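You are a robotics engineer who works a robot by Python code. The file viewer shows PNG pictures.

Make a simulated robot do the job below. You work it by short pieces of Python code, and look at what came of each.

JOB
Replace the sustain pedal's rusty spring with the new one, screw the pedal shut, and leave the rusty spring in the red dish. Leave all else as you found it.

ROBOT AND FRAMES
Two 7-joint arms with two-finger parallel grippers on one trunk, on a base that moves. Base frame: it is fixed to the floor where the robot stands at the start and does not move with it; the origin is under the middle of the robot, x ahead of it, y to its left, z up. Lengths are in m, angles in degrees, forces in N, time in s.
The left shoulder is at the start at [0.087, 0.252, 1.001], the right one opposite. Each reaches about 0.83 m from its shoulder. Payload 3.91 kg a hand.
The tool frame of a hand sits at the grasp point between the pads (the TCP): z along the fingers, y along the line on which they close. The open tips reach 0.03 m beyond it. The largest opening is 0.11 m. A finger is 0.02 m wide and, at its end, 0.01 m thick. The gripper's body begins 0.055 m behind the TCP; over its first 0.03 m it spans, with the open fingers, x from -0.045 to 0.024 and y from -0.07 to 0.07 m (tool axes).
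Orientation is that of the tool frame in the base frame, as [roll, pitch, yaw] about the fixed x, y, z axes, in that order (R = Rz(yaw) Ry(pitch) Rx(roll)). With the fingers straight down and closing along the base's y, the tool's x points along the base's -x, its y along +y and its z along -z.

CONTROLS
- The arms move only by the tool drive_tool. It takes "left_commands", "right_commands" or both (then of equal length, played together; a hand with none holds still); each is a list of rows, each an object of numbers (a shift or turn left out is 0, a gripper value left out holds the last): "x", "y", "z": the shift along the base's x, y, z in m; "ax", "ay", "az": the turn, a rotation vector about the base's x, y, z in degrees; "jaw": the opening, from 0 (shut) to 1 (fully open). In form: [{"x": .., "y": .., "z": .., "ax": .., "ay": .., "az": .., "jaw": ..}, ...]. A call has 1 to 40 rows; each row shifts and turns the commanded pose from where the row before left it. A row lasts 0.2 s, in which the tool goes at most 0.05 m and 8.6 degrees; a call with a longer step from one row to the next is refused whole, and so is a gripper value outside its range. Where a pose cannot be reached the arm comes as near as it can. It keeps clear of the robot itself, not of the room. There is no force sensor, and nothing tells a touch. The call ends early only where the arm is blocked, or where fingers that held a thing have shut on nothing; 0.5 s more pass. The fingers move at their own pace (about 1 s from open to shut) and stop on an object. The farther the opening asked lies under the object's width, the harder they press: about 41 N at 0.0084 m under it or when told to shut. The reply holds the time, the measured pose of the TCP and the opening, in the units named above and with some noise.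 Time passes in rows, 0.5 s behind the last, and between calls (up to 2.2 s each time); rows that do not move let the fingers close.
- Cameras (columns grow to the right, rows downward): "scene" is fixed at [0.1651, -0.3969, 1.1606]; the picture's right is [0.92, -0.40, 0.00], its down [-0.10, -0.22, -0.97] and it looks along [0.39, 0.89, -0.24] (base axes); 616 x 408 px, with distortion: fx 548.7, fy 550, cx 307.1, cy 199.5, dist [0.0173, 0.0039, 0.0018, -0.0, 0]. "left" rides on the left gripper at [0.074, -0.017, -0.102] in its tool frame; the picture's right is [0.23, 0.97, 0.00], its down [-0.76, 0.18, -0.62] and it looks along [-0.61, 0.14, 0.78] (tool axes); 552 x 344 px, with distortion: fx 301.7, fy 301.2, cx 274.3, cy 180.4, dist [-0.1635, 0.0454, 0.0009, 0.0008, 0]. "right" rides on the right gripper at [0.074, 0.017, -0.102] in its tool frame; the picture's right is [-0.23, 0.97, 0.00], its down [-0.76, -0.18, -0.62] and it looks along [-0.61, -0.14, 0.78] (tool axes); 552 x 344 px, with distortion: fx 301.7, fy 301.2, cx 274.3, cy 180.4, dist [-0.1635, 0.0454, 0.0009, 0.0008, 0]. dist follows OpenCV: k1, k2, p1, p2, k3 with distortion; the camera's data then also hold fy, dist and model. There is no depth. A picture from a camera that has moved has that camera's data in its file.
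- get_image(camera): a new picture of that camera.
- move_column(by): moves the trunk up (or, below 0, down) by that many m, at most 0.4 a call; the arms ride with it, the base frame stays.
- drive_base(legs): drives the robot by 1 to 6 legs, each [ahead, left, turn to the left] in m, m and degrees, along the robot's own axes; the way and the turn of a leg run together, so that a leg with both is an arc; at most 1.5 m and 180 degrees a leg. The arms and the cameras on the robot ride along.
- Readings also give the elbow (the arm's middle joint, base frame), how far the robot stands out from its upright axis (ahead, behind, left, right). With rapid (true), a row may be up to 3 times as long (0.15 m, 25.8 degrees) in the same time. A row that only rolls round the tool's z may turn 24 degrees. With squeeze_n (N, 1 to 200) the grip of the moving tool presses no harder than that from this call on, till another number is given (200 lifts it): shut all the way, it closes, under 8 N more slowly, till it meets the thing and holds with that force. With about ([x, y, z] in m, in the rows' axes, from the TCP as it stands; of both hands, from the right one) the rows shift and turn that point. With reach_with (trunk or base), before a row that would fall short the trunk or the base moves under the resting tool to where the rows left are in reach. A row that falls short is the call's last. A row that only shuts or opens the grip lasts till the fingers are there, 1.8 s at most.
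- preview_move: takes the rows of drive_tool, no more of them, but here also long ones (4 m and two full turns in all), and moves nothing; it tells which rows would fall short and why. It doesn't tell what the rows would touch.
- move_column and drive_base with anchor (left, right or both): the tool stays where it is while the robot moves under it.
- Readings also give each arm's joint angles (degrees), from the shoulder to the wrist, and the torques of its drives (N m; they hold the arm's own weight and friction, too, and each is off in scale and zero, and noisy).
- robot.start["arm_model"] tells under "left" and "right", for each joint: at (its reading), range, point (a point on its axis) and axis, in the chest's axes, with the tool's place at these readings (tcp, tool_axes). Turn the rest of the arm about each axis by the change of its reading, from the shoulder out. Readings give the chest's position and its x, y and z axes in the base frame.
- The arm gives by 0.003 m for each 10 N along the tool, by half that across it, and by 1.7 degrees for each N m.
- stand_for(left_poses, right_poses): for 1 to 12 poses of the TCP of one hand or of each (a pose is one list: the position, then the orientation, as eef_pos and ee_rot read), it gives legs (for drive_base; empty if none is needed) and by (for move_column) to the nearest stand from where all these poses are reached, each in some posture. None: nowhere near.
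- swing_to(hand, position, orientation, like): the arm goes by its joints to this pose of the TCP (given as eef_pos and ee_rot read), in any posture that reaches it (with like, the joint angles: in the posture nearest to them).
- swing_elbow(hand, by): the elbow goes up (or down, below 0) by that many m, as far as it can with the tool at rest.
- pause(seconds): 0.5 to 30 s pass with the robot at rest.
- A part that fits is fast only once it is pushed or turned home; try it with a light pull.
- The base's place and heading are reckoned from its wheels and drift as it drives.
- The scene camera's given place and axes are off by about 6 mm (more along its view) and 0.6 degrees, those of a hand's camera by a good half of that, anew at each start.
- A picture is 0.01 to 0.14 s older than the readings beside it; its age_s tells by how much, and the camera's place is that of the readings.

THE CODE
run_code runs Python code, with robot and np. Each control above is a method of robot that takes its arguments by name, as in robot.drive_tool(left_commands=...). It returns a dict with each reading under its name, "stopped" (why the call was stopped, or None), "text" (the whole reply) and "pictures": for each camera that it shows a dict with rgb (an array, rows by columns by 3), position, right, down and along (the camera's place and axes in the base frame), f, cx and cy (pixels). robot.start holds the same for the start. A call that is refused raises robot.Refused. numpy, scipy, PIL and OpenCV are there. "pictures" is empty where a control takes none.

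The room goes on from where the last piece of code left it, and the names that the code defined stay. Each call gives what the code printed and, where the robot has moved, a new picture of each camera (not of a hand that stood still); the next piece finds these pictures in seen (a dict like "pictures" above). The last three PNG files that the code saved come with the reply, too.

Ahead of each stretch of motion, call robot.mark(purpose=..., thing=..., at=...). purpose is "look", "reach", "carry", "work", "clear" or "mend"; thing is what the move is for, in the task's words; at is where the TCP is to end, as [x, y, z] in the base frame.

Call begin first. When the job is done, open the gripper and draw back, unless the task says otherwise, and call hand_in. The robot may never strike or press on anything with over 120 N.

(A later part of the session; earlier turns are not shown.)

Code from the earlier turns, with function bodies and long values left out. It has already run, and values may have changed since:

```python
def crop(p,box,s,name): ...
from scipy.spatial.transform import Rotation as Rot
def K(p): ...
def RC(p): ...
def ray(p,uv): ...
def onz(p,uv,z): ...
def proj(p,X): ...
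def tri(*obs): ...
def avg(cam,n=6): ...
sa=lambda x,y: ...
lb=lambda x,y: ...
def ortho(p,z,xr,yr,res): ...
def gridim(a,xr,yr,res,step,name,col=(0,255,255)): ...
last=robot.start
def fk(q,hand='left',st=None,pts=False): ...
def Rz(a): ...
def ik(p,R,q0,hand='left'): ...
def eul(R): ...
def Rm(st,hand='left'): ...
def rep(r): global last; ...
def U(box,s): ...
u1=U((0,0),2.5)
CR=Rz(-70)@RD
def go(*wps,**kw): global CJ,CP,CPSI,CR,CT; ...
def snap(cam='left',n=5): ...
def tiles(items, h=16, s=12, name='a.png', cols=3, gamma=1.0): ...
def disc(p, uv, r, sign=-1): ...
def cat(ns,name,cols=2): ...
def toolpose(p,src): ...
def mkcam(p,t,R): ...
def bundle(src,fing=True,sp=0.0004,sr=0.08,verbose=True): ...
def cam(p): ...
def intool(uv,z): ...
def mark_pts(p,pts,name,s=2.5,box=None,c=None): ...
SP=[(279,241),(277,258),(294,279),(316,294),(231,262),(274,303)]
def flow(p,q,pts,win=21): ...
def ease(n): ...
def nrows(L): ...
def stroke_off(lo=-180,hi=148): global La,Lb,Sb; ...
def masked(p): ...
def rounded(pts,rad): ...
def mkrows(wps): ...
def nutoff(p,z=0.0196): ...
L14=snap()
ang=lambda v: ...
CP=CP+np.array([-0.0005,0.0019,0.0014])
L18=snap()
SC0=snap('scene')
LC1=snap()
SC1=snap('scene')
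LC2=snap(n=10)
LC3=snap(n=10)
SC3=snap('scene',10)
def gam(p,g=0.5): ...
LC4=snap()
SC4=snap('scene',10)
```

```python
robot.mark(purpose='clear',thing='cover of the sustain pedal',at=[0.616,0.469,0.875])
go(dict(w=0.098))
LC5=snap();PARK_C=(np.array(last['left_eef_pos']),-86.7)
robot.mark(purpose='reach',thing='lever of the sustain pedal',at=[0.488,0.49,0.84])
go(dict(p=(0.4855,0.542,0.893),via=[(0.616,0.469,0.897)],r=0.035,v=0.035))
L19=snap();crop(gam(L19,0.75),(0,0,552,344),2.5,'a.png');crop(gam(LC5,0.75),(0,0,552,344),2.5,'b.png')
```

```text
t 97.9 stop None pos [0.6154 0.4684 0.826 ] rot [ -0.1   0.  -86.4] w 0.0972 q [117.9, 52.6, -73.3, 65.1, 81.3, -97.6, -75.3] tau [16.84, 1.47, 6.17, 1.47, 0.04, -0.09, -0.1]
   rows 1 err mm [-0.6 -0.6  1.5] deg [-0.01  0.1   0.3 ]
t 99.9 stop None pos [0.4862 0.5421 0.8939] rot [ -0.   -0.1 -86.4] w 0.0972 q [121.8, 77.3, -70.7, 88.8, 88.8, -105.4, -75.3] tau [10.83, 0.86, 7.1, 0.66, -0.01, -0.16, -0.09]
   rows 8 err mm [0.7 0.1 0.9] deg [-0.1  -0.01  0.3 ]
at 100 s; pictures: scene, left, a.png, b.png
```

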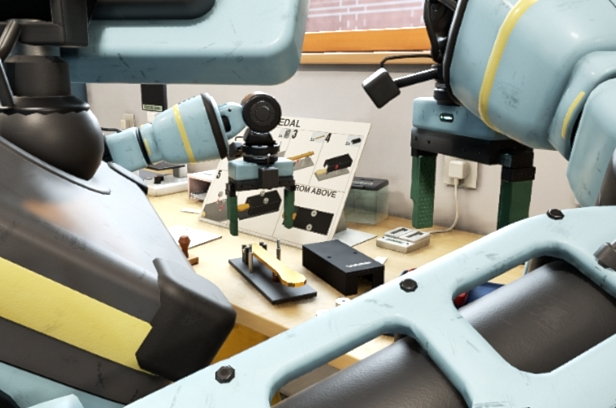

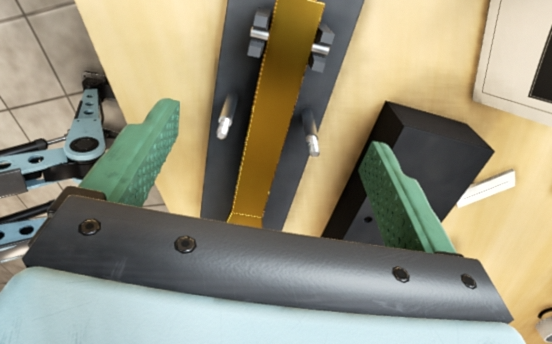

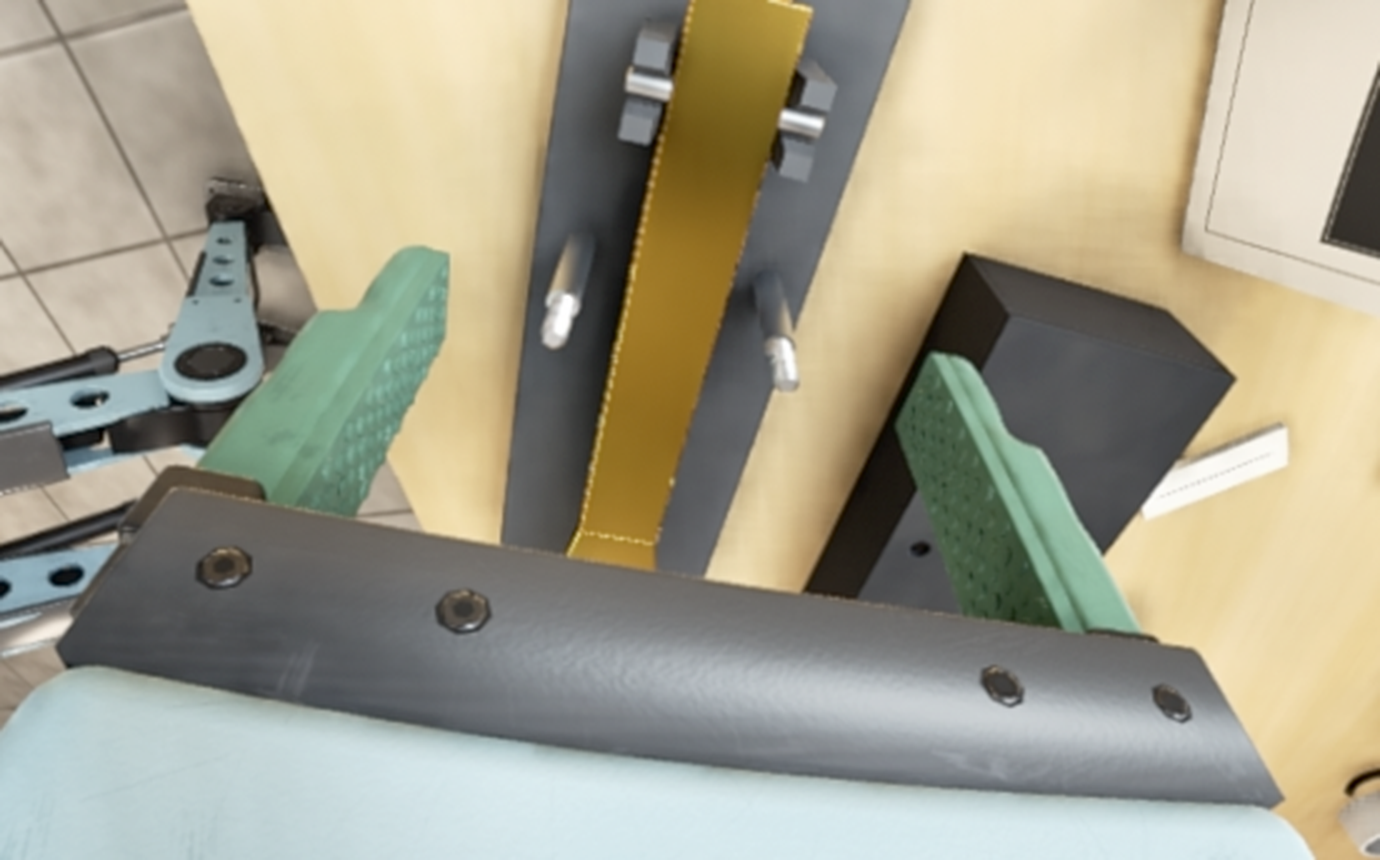

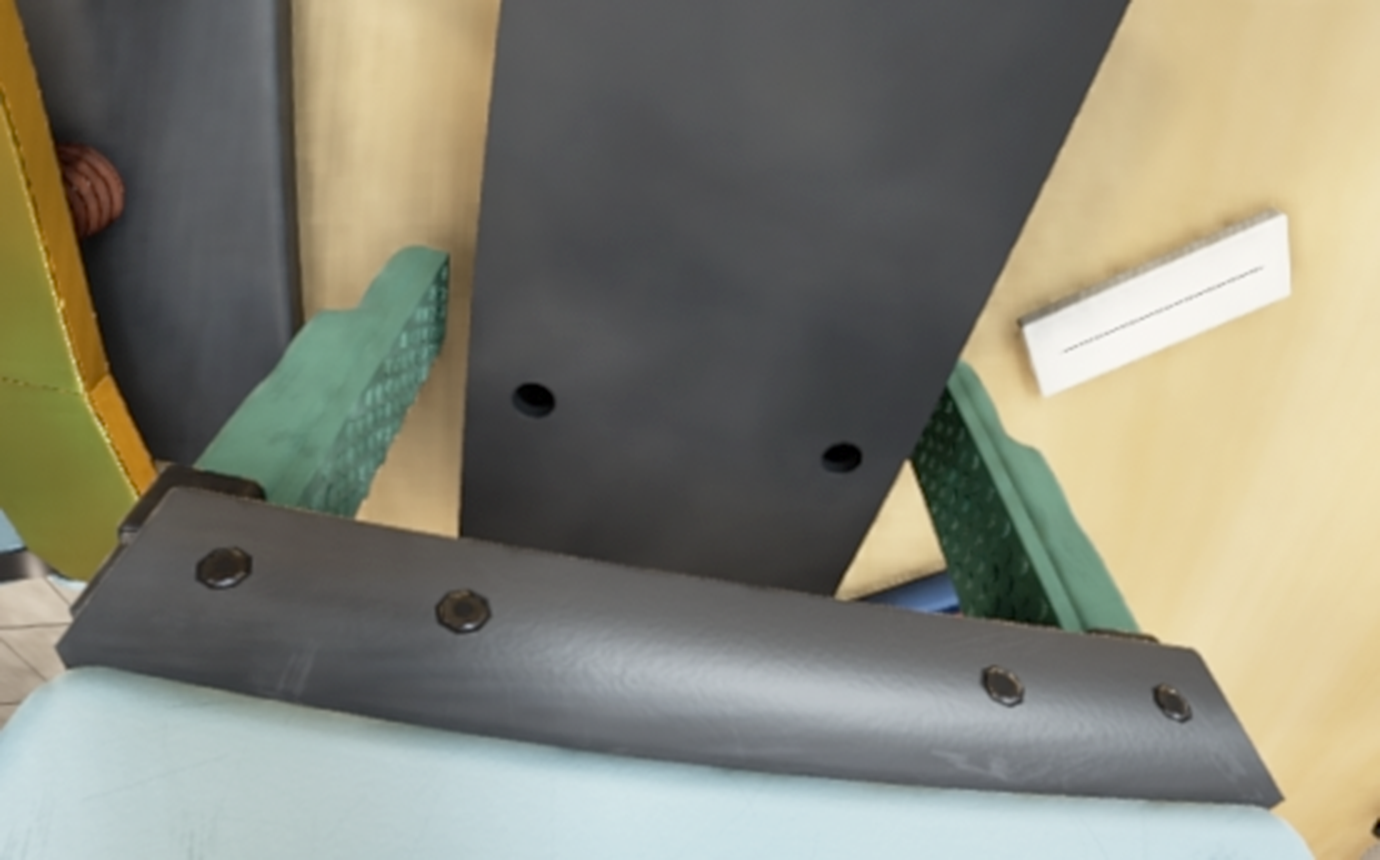

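```python
c=cam(L19);c4=cam(LC4)
X1,e=tri((c,u1(657,543)),(c4,u1(88,393)));print(X1,e)
o,d=ray(c4,u1(107,374));print(o+d*(X1[0]-o[0])/d[0])
zt=X1[2]
for n,q,z in [('padL',(582,533),zt),('backR',(812,6),zt),('edgeL',(692,1),zt),('axL',(627,78),zt-.004),('axR',(823,127),zt-.004),('studA',(553,337),.849),('studB',(787,380),.849)]: print(n,onz(c,u1(*q),z))
print('tip',onz(cam(L14),u1(131,190),zt))
print('spring',onz(c4,u1(124,190),0.792))
crop(gam(L19,0.75),(235,0,350,85),11,'a.png')
```

```text
[0.5044 0.4432 0.8222] [0.0006, 0.0006]
[0.5044 0.4431 0.8163]
padL [0.4797 0.4414 0.8222]
backR [0.4941 0.6061 0.8222]
edgeL [0.4696 0.5995 0.8222]
axL [0.4605 0.5794 0.8182]
axR [0.5068 0.5818 0.8182]
studA [0.4585 0.5269 0.849 ]
studB [0.5134 0.531  0.849 ]
tip [0.4853 0.3831 0.8222]
spring [0.4969 0.4703 0.792 ]
at 100 s; pictures: a.png
```

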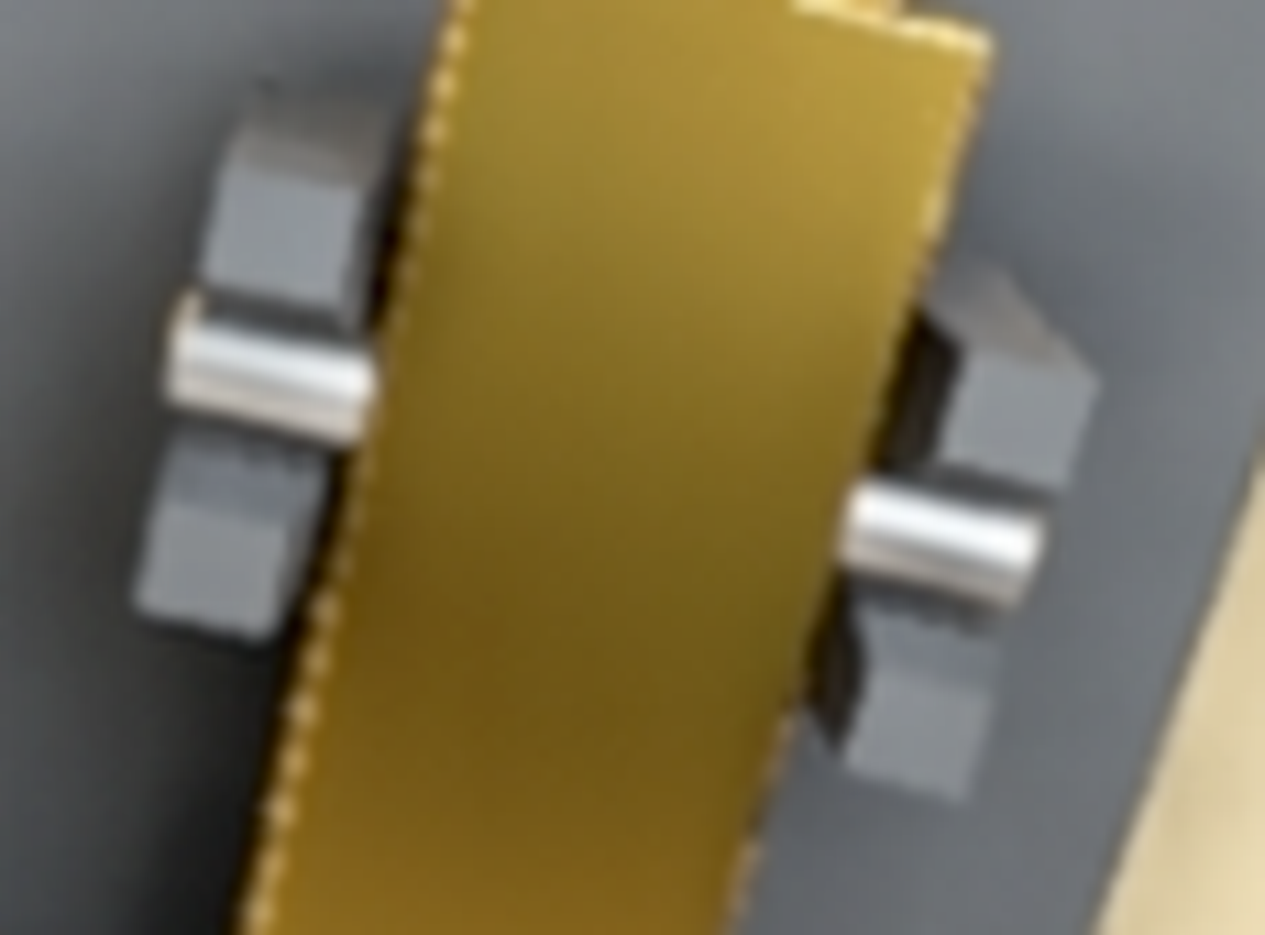

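```python
go(dict(p=(0.4891,0.488,0.8465),via=[(0.4891,0.488,0.89)],r=0.025,v=0.02,w=0.042))
L20=snap();S20=snap('scene',10);crop(gam(L20,0.75),(0,0,552,344),2.5,'a.png');crop(gam(S20,.8),(215,200,335,315),8,'c.png')
```

```text
t 101.6 stop None pos [0.4877 0.4881 0.8443] rot [ -0.2   0.4 -86.5] w 0.0432 q [115.1, 76.3, -71.5, 97.9, 88.4, -98.6, -65.3] tau [10.51, 2.93, 7.41, 0.85, 0.03, -0.1, -0.11]
   rows 6 err mm [-1.4  0.1 -2.2] deg [0.39 0.22 0.2 ]
at 102 s; pictures: scene, left, a.png, c.png
```

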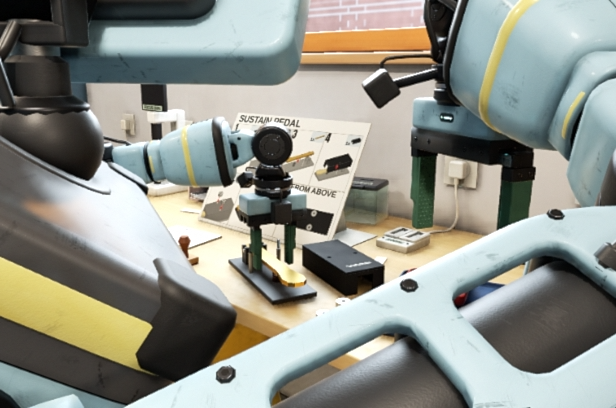

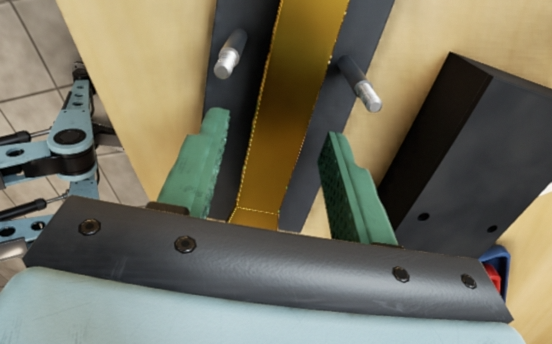

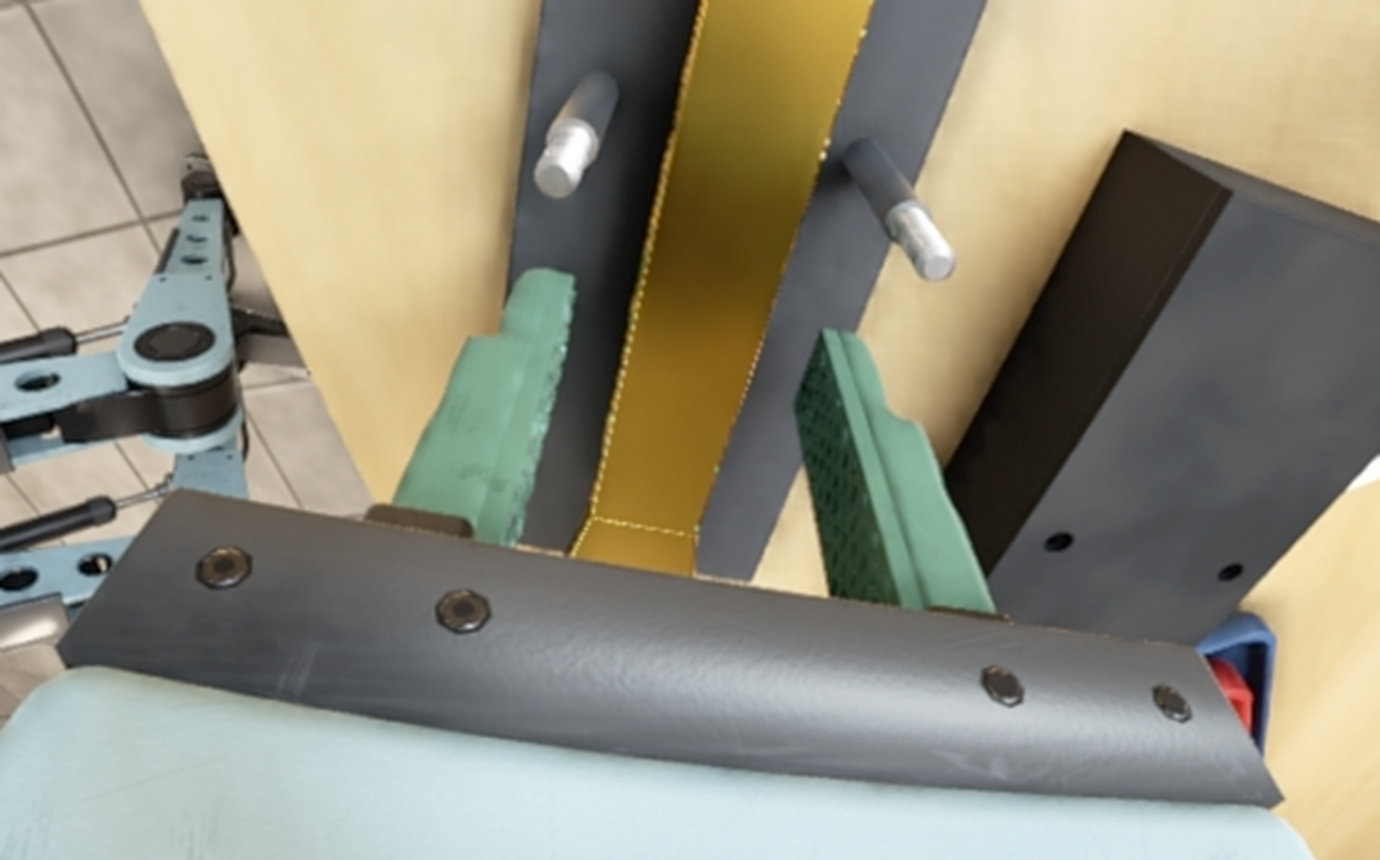

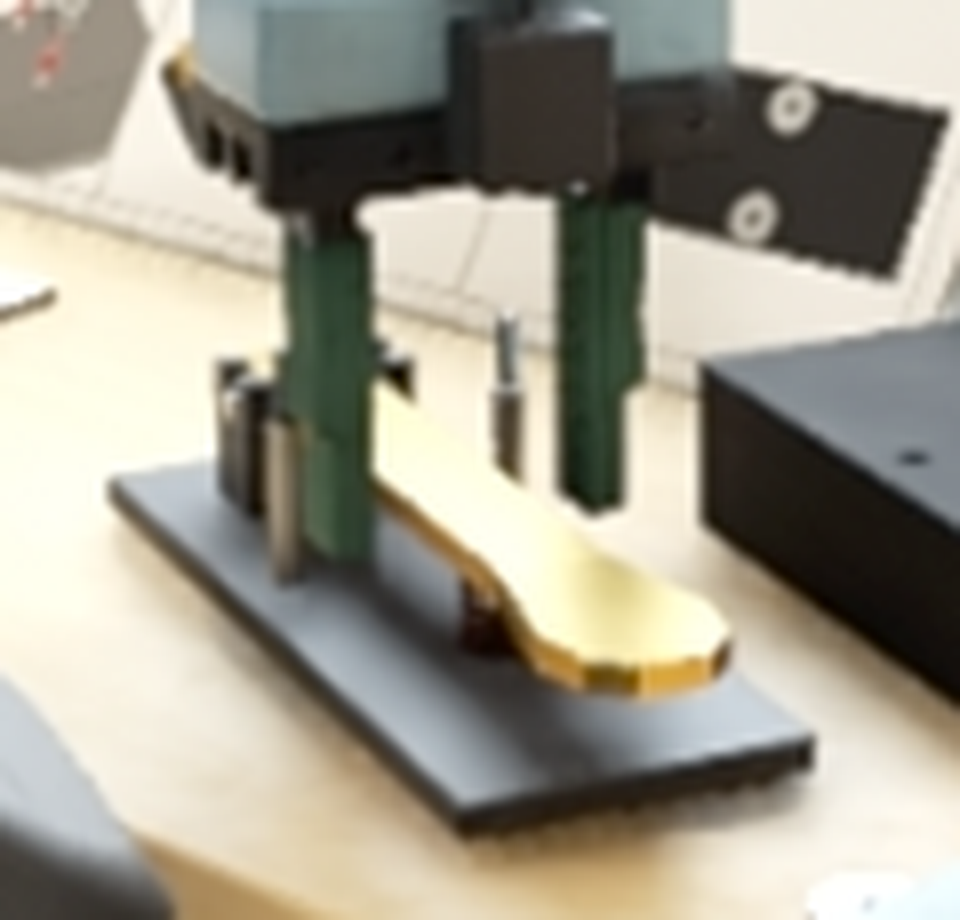

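```python
L21=snap(n=8);S21=snap('scene',10);print(L20['position'],L21['position'],toolpose(L20,'cam')[0],toolpose(L21,'cam')[0]);print(flow(L20,L21,[(221,71),(374,106),(423,216),(450,53)]))
# stud tips in tool frame from their known spacing
def studs(uvA,uvB,D=0.0556):
    best=min(np.arange(-0.03,0.12,0.0001),key=lambda z:abs(np.linalg.norm(intool(uvA,z)-intool(uvB,z))-D))
    a,b=intool(uvA,best),intool(uvB,best);return (a+b)/2,np.degrees(np.arctan2(-(b-a)[0],(b-a)[1]))
tiles([(L21,(221.5,72)),(L21,(374.5,106)),(L21,(236,207)),(L21,(279,213)),(L18,u1(509,448)),(L18,u1(846,508))],h=16,s=12,name='a.png')
crop(gam(S21,.8),(215,200,335,315),8,'c.png')
zl=0.8443-0.8228
print([intool(u1(*q),zl) for q in [(591,518),(698,535),(700,1),(873,1)]])
```

```text
[0.4667 0.5612 0.9483] [0.4667 0.5612 0.9483] [0.4882 0.4887 0.8461] [0.4882 0.4887 0.8461]
[[0.05, -0.13], [-0.01, -0.08], [0.01, -0.02], [-0.03, -0.08]]
[array([-0.0446, -0.0128,  0.0215]), array([-0.0444,  0.0122,  0.0215]), array([ 0.0635, -0.0131,  0.0215]), array([0.0699, 0.0122, 0.0215])]
at 102 s; pictures: a.png, c.png
```

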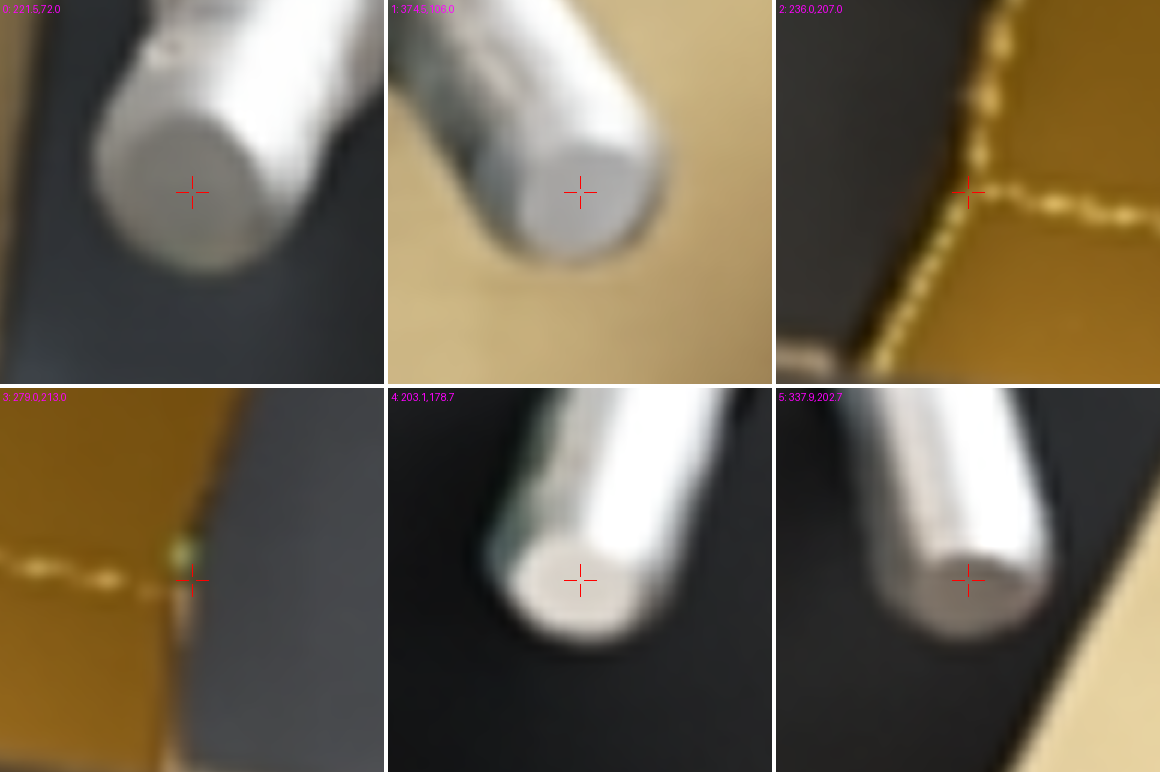

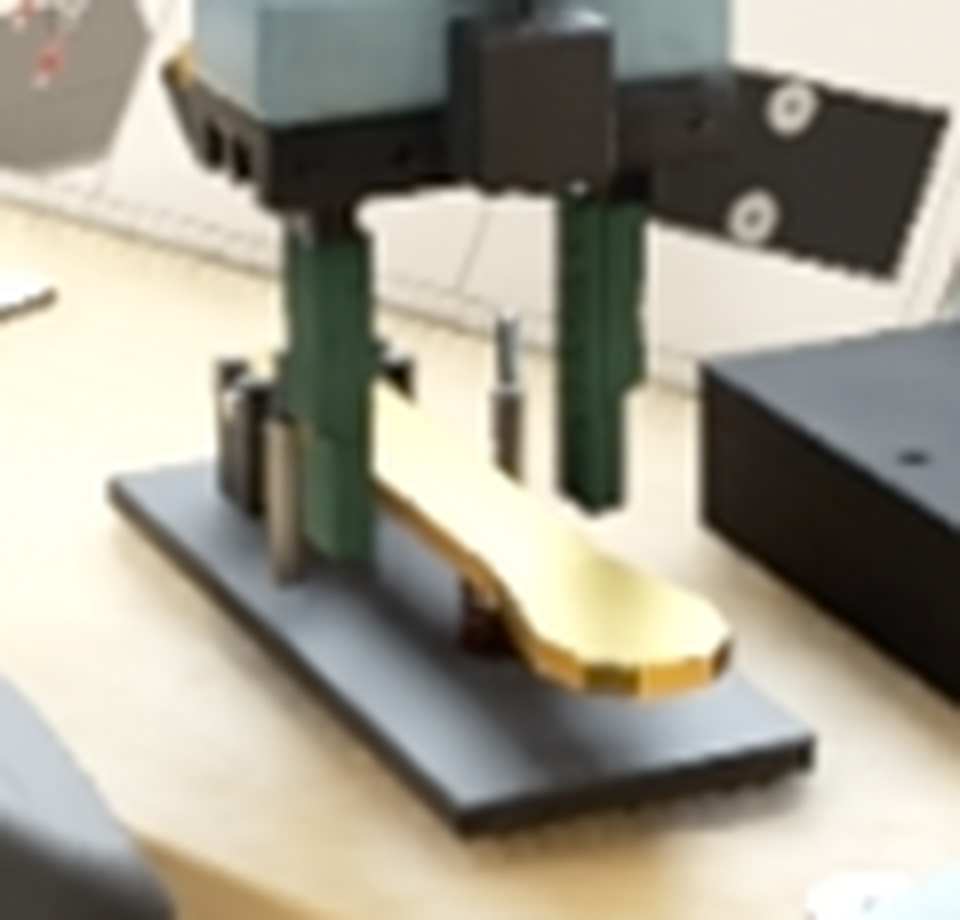

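```python
print(studs((221.5,72.2),(374.5,107)),studs((202.7,179.1),(338.4,203.9)))
robot.mark(purpose='carry',thing='lever of the sustain pedal',at=[0.489,0.488,0.90])
go(dict(d=(0,0,0.0012)),dict(w=0),squeeze_n=40)
LL0=snap(n=8);SL0=snap('scene',8)
go(dict(d=(0,0,0.005),n=2))
LL1=snap(n=8);SL1=snap('scene',8);print(flow(SL0,SL1,SP[2:],11))
crop(gam(LL0,0.75),(150,0,450,240),4,'a.png');crop(gam(LL1,0.75),(150,0,450,240),4,'b.png');crop(gam(SL1,.8),(215,200,335,315),8,'c.png')
```

```text
(array([ 0.0395, -0.0001, -0.0037]), np.float64(0.0676283872763037)) (array([-0.0005, -0.0011, -0.013 ]), np.float64(0.6148789459883127))
t 102.3 stop None pos [0.4882 0.4868 0.8461] rot [ -0.2   0.4 -86.5] w 0.0255 q [115.3, 76.1, -71.3, 97.8, 88.5, -99.0, -65.3] tau [10.24, 3.67, 7.49, 0.97, 0.05, -0.04, -0.16]
   rows 2 err mm [-0.9 -1.2 -1.6] deg [0.39 0.22 0.2 ]
t 103.0 stop None pos [0.4896 0.486  0.8519] rot [ -0.2   0.4 -86.5] w 0.0255 q [115.7, 76.1, -71.0, 97.7, 88.6, -99.7, -65.4] tau [11.86, 2.48, 8.25, 0.26, 0.02, -0.16, -0.1]
   rows 2 err mm [ 0.5 -2.  -0.8] deg [0.39 0.22 0.2 ]
[[-0.43, -2.5], [0.01, -0.01], [-0.0, -0.02], [-0.13, -0.03]]
at 103 s; pictures: scene, left, a.png, b.png, c.png
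```

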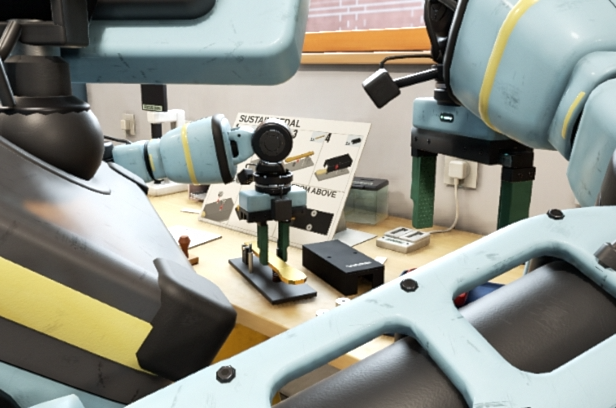

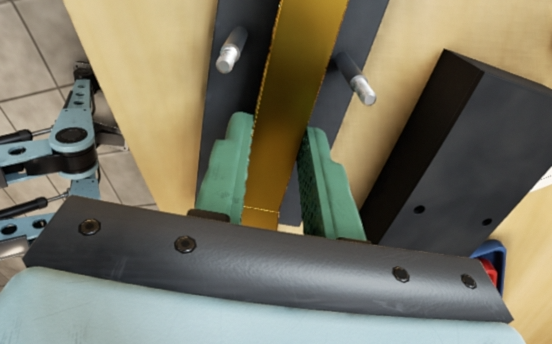

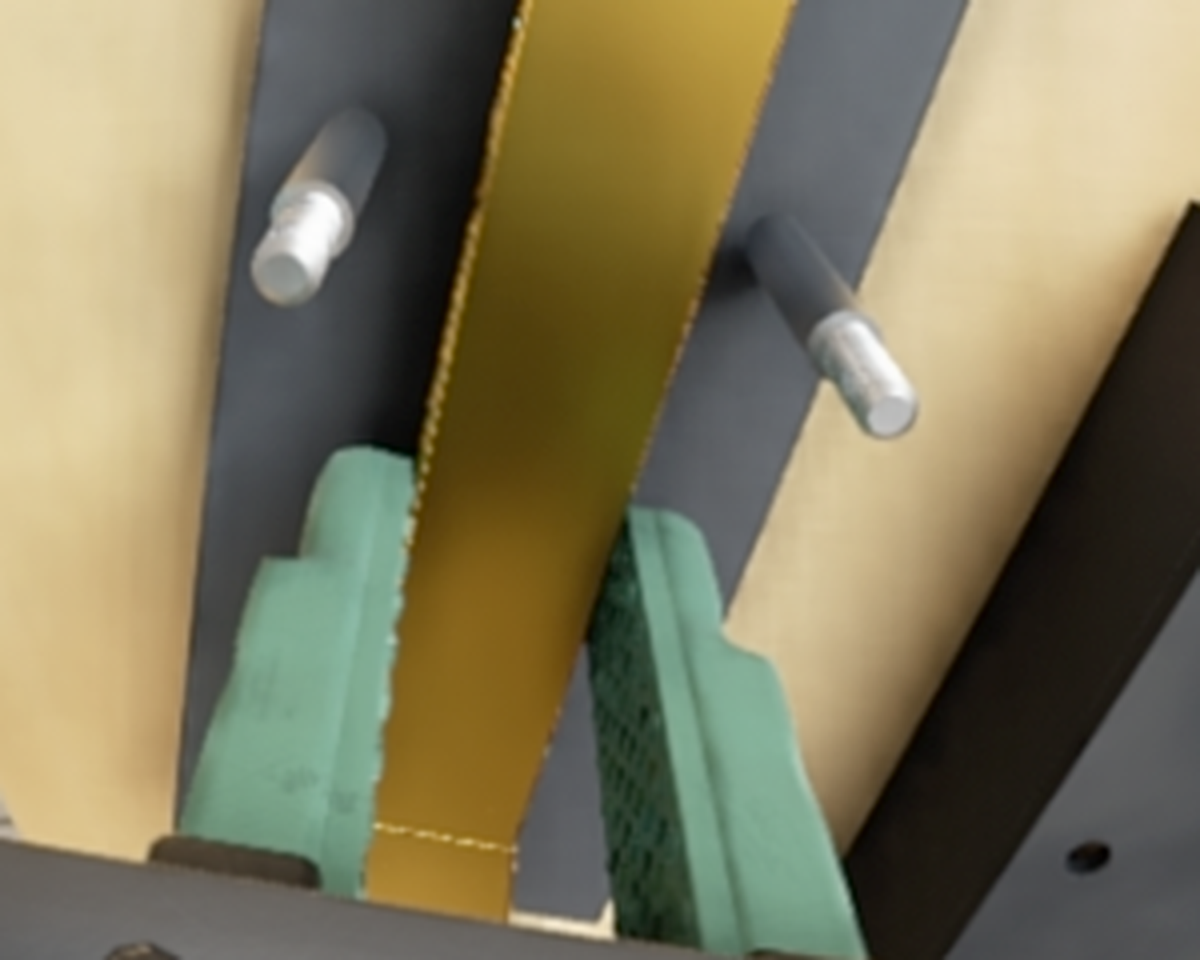

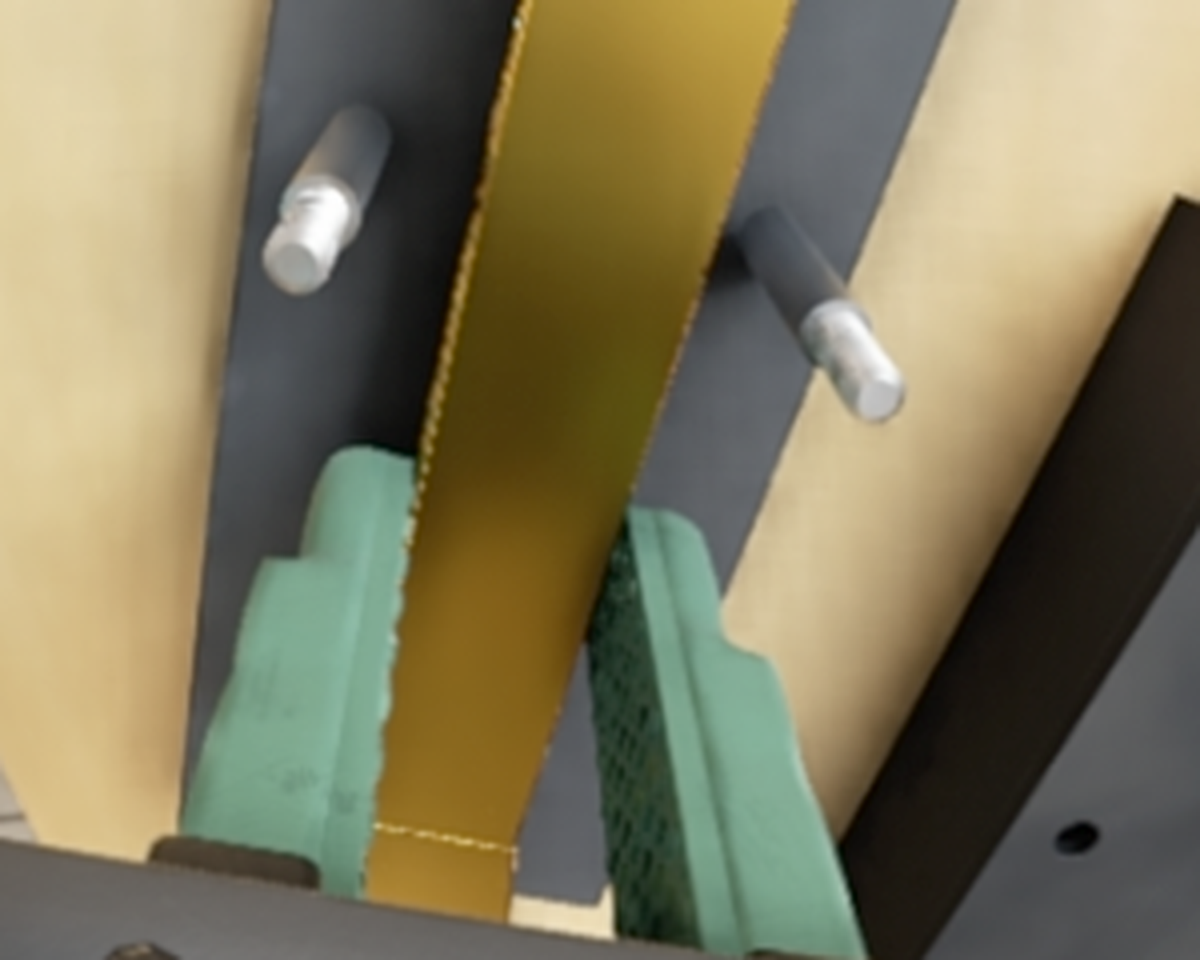

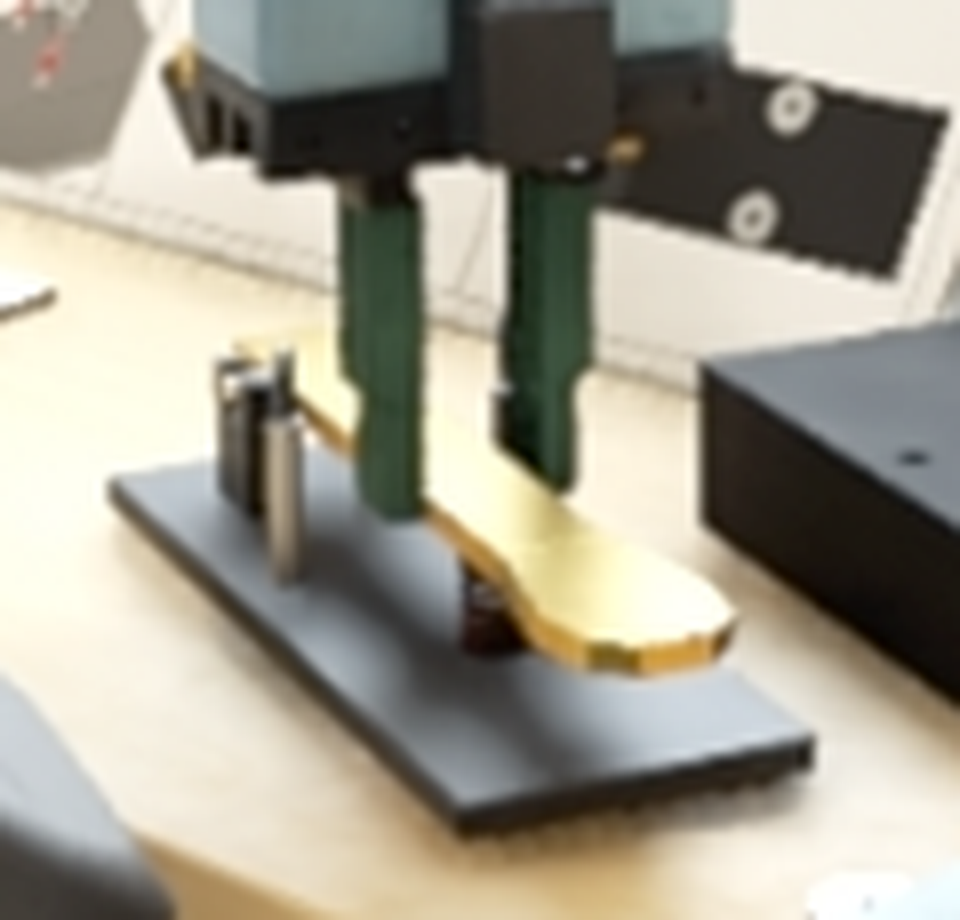

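```python
go(dict(z=0.895,v=0.016))
LL2=snap(n=6);SL2=snap('scene',12)
crop(gam(LL2,0.75),(0,0,552,344),2.5,'b.png');crop(gam(SL2,.9),(215,200,335,315),9,'c.png')
```

```text
t 104.2 stop None pos [0.4875 0.4881 0.8942] rot [ -0.2   0.4 -86.5] w 0.0255 q [121.3, 75.1, -70.4, 96.5, 90.4, -105.7, -65.3] tau [11.88, 0.83, 7.66, 0.25, 0.02, -0.08, -0.15]
   rows 4 err mm [-1.6  0.1 -0.8] deg [0.39 0.22 0.2 ]
at 104 s; pictures: scene, left, b.png, c.png
```

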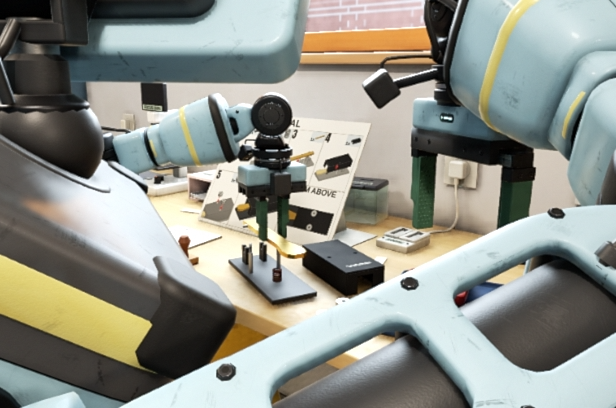

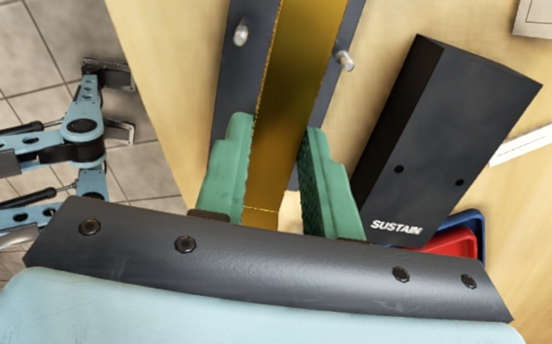

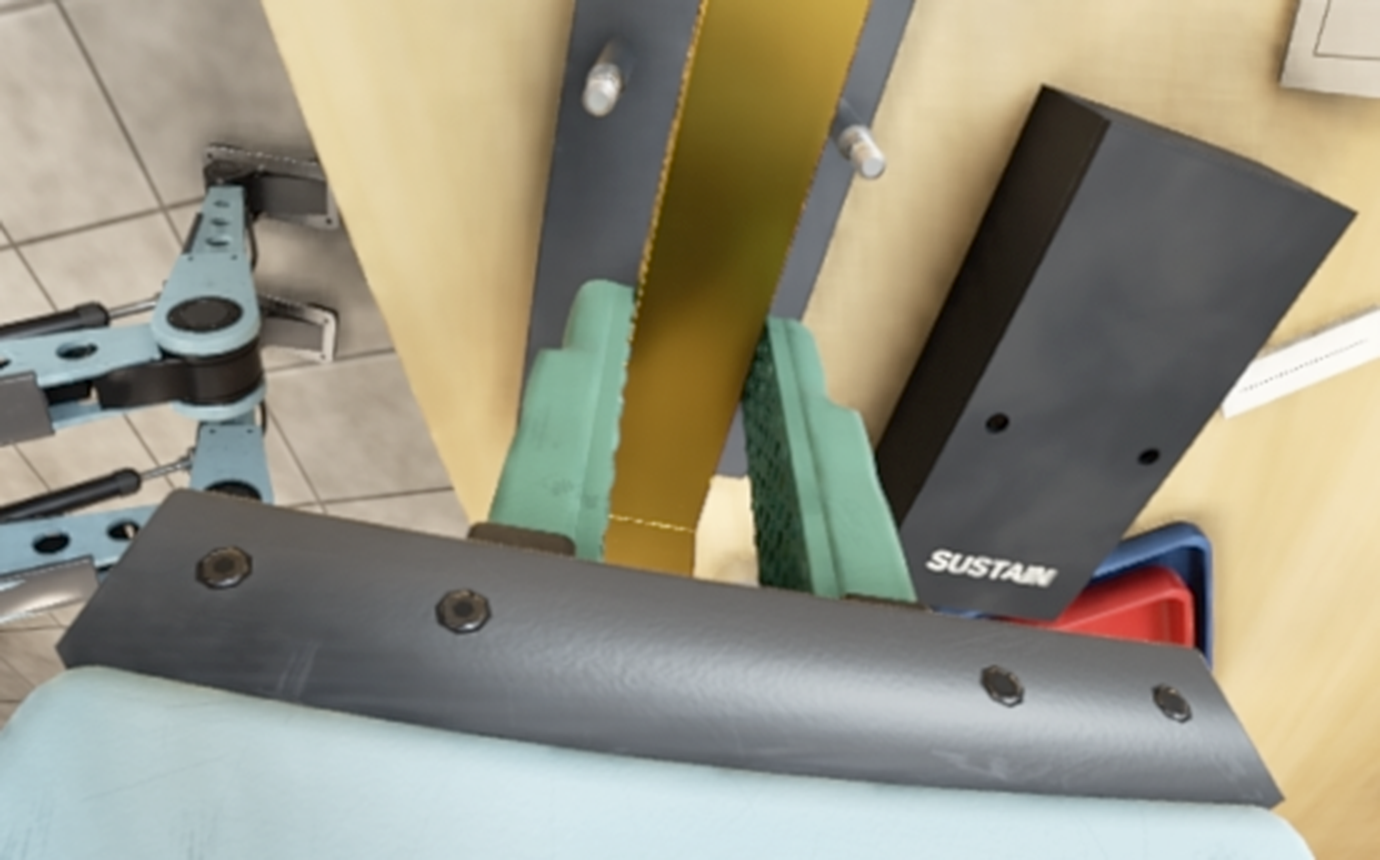

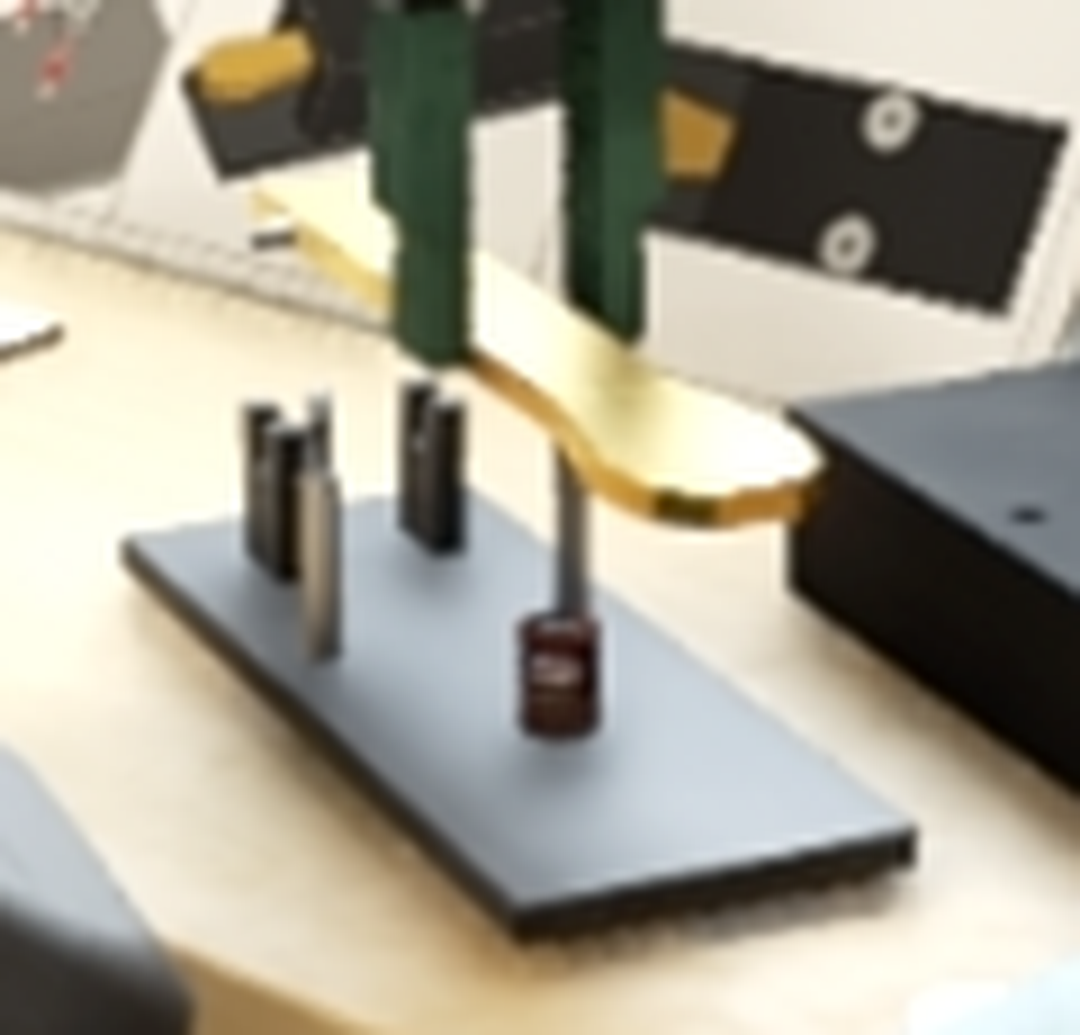

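```python
CP=CP+np.array([-0.0008,-0.0004,-0.0010])
CR=Rot.from_rotvec([0.35,0.2,0.2],degrees=True).as_matrix()@CR
robot.mark(purpose='carry',thing='lever of the sustain pedal',at=[0.6158,0.468,0.855])
go(dict(p=(0.6158,0.468,0.864),via=[(0.6158,0.468,0.895)],r=0.03,v=0.03),dict(z=0.8545,n=2))
La=snap();go(dict(z=0.853));Lb=snap()
print(flow(La,Lb,[(215,131),(330,152),(260,209)]))
crop(gam(Lb,0.75),(0,0,552,344),2.5,'b.png');crop(gam(snap('scene'),.9),(280,200,400,315),8,'c.png')
```

```text
t 106.3 stop None pos [0.6155 0.4674 0.8564] rot [  0.1  -0.1 -87.1] w 0.0255 q [121.5, 52.3, -73.6, 64.6, 82.0, -100.6, -75.8] tau [16.04, 0.07, 5.52, 2.12, 0.2, 0.06, -0.09]
   rows 9 err mm [-0.3 -0.6  1.9] deg [-0.09 -0.11 -0.4 ]
t 106.7 stop None pos [0.6154 0.467  0.8564] rot [  0.2  -0.1 -87.1] w 0.0255 q [121.5, 52.4, -73.6, 64.9, 82.0, -100.5, -75.7] tau [14.51, 0.48, 5.57, 1.94, 0.42, 0.04, -0.04]
   rows 1 err mm [-0.4 -1.   3.4] deg [-0.09 -0.21 -0.4 ]
[[0.04, -0.08], [-0.02, -0.23], [0.25, -0.0]]
at 107 s; pictures: scene, left, b.png, c.png
```

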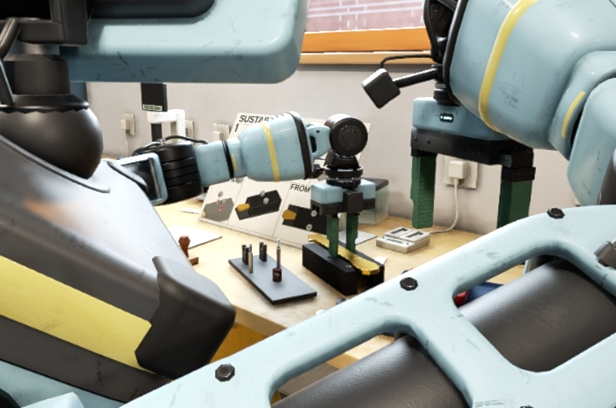

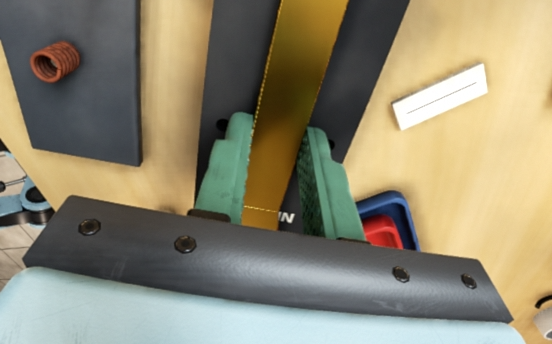

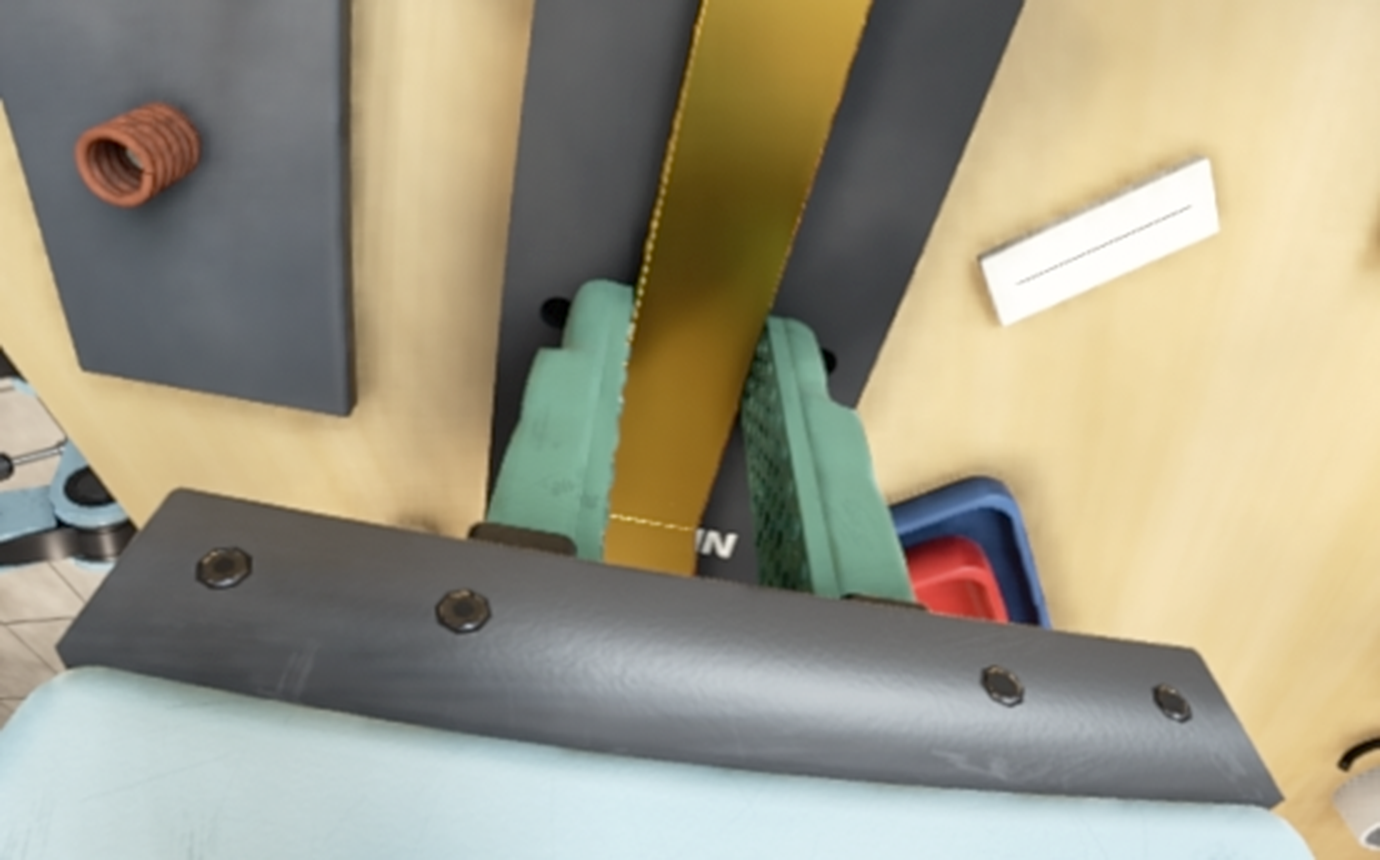

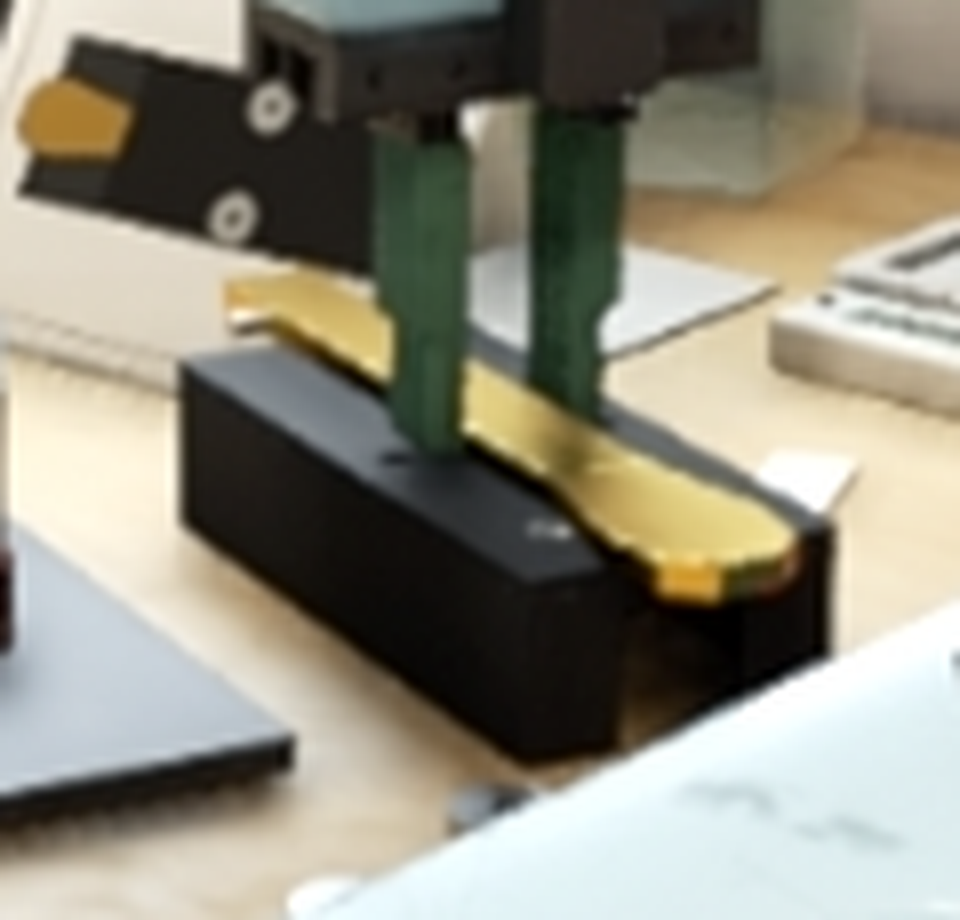

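```python
LP0=Lb;sp=onz(cam(Lb),u1(116,164),0.8155);print(sp)
robot.mark(purpose='clear',thing='lever of the sustain pedal',at=[0.6158,0.468,0.88])
go(dict(z=0.8562),dict(w=0.04));LP1=snap(n=8);PARK_L=np.array(last['left_eef_pos'])
robot.mark(purpose='reach',thing='rusty spring',at=[0.4895,0.470,0.831])
go(dict(p=(0.4895,0.470,0.856),via=[(0.6158,0.468,0.888),(0.4895,0.470,0.888)],r=0.02,v=0.03))
LS0=snap(n=8);crop(gam(LS0,0.75),(150,0,450,240),4,'a.png');crop(gam(LP1,0.75),(150,0,450,240),4,'b.png')
```

```text
[0.4915 0.4725 0.8155]
t 107.4 stop None pos [0.6158 0.4671 0.8575] rot [ -0.   -0.5 -87. ] w 0.0402 q [121.5, 52.3, -73.4, 64.4, 82.3, -100.8, -76.0] tau [16.41, 1.31, 6.43, 1.71, 0.08, 0.0, -0.05]
   rows 2 err mm [ 0.  -0.9  1.3] deg [-0.5  -0.03 -0.3 ]
t 109.2 stop None pos [0.4892 0.4694 0.8564] rot [  0.3  -0.4 -86.9] w 0.0402 q [114.6, 75.0, -69.7, 99.7, 89.1, -99.7, -62.8] tau [11.21, 2.66, 7.36, 0.87, 0.06, -0.2, -0.12]
   rows 7 err mm [-0.3 -0.6  0.4] deg [-0.38 -0.32 -0.2 ]
at 109 s; pictures: scene, left, a.png, b.png
```

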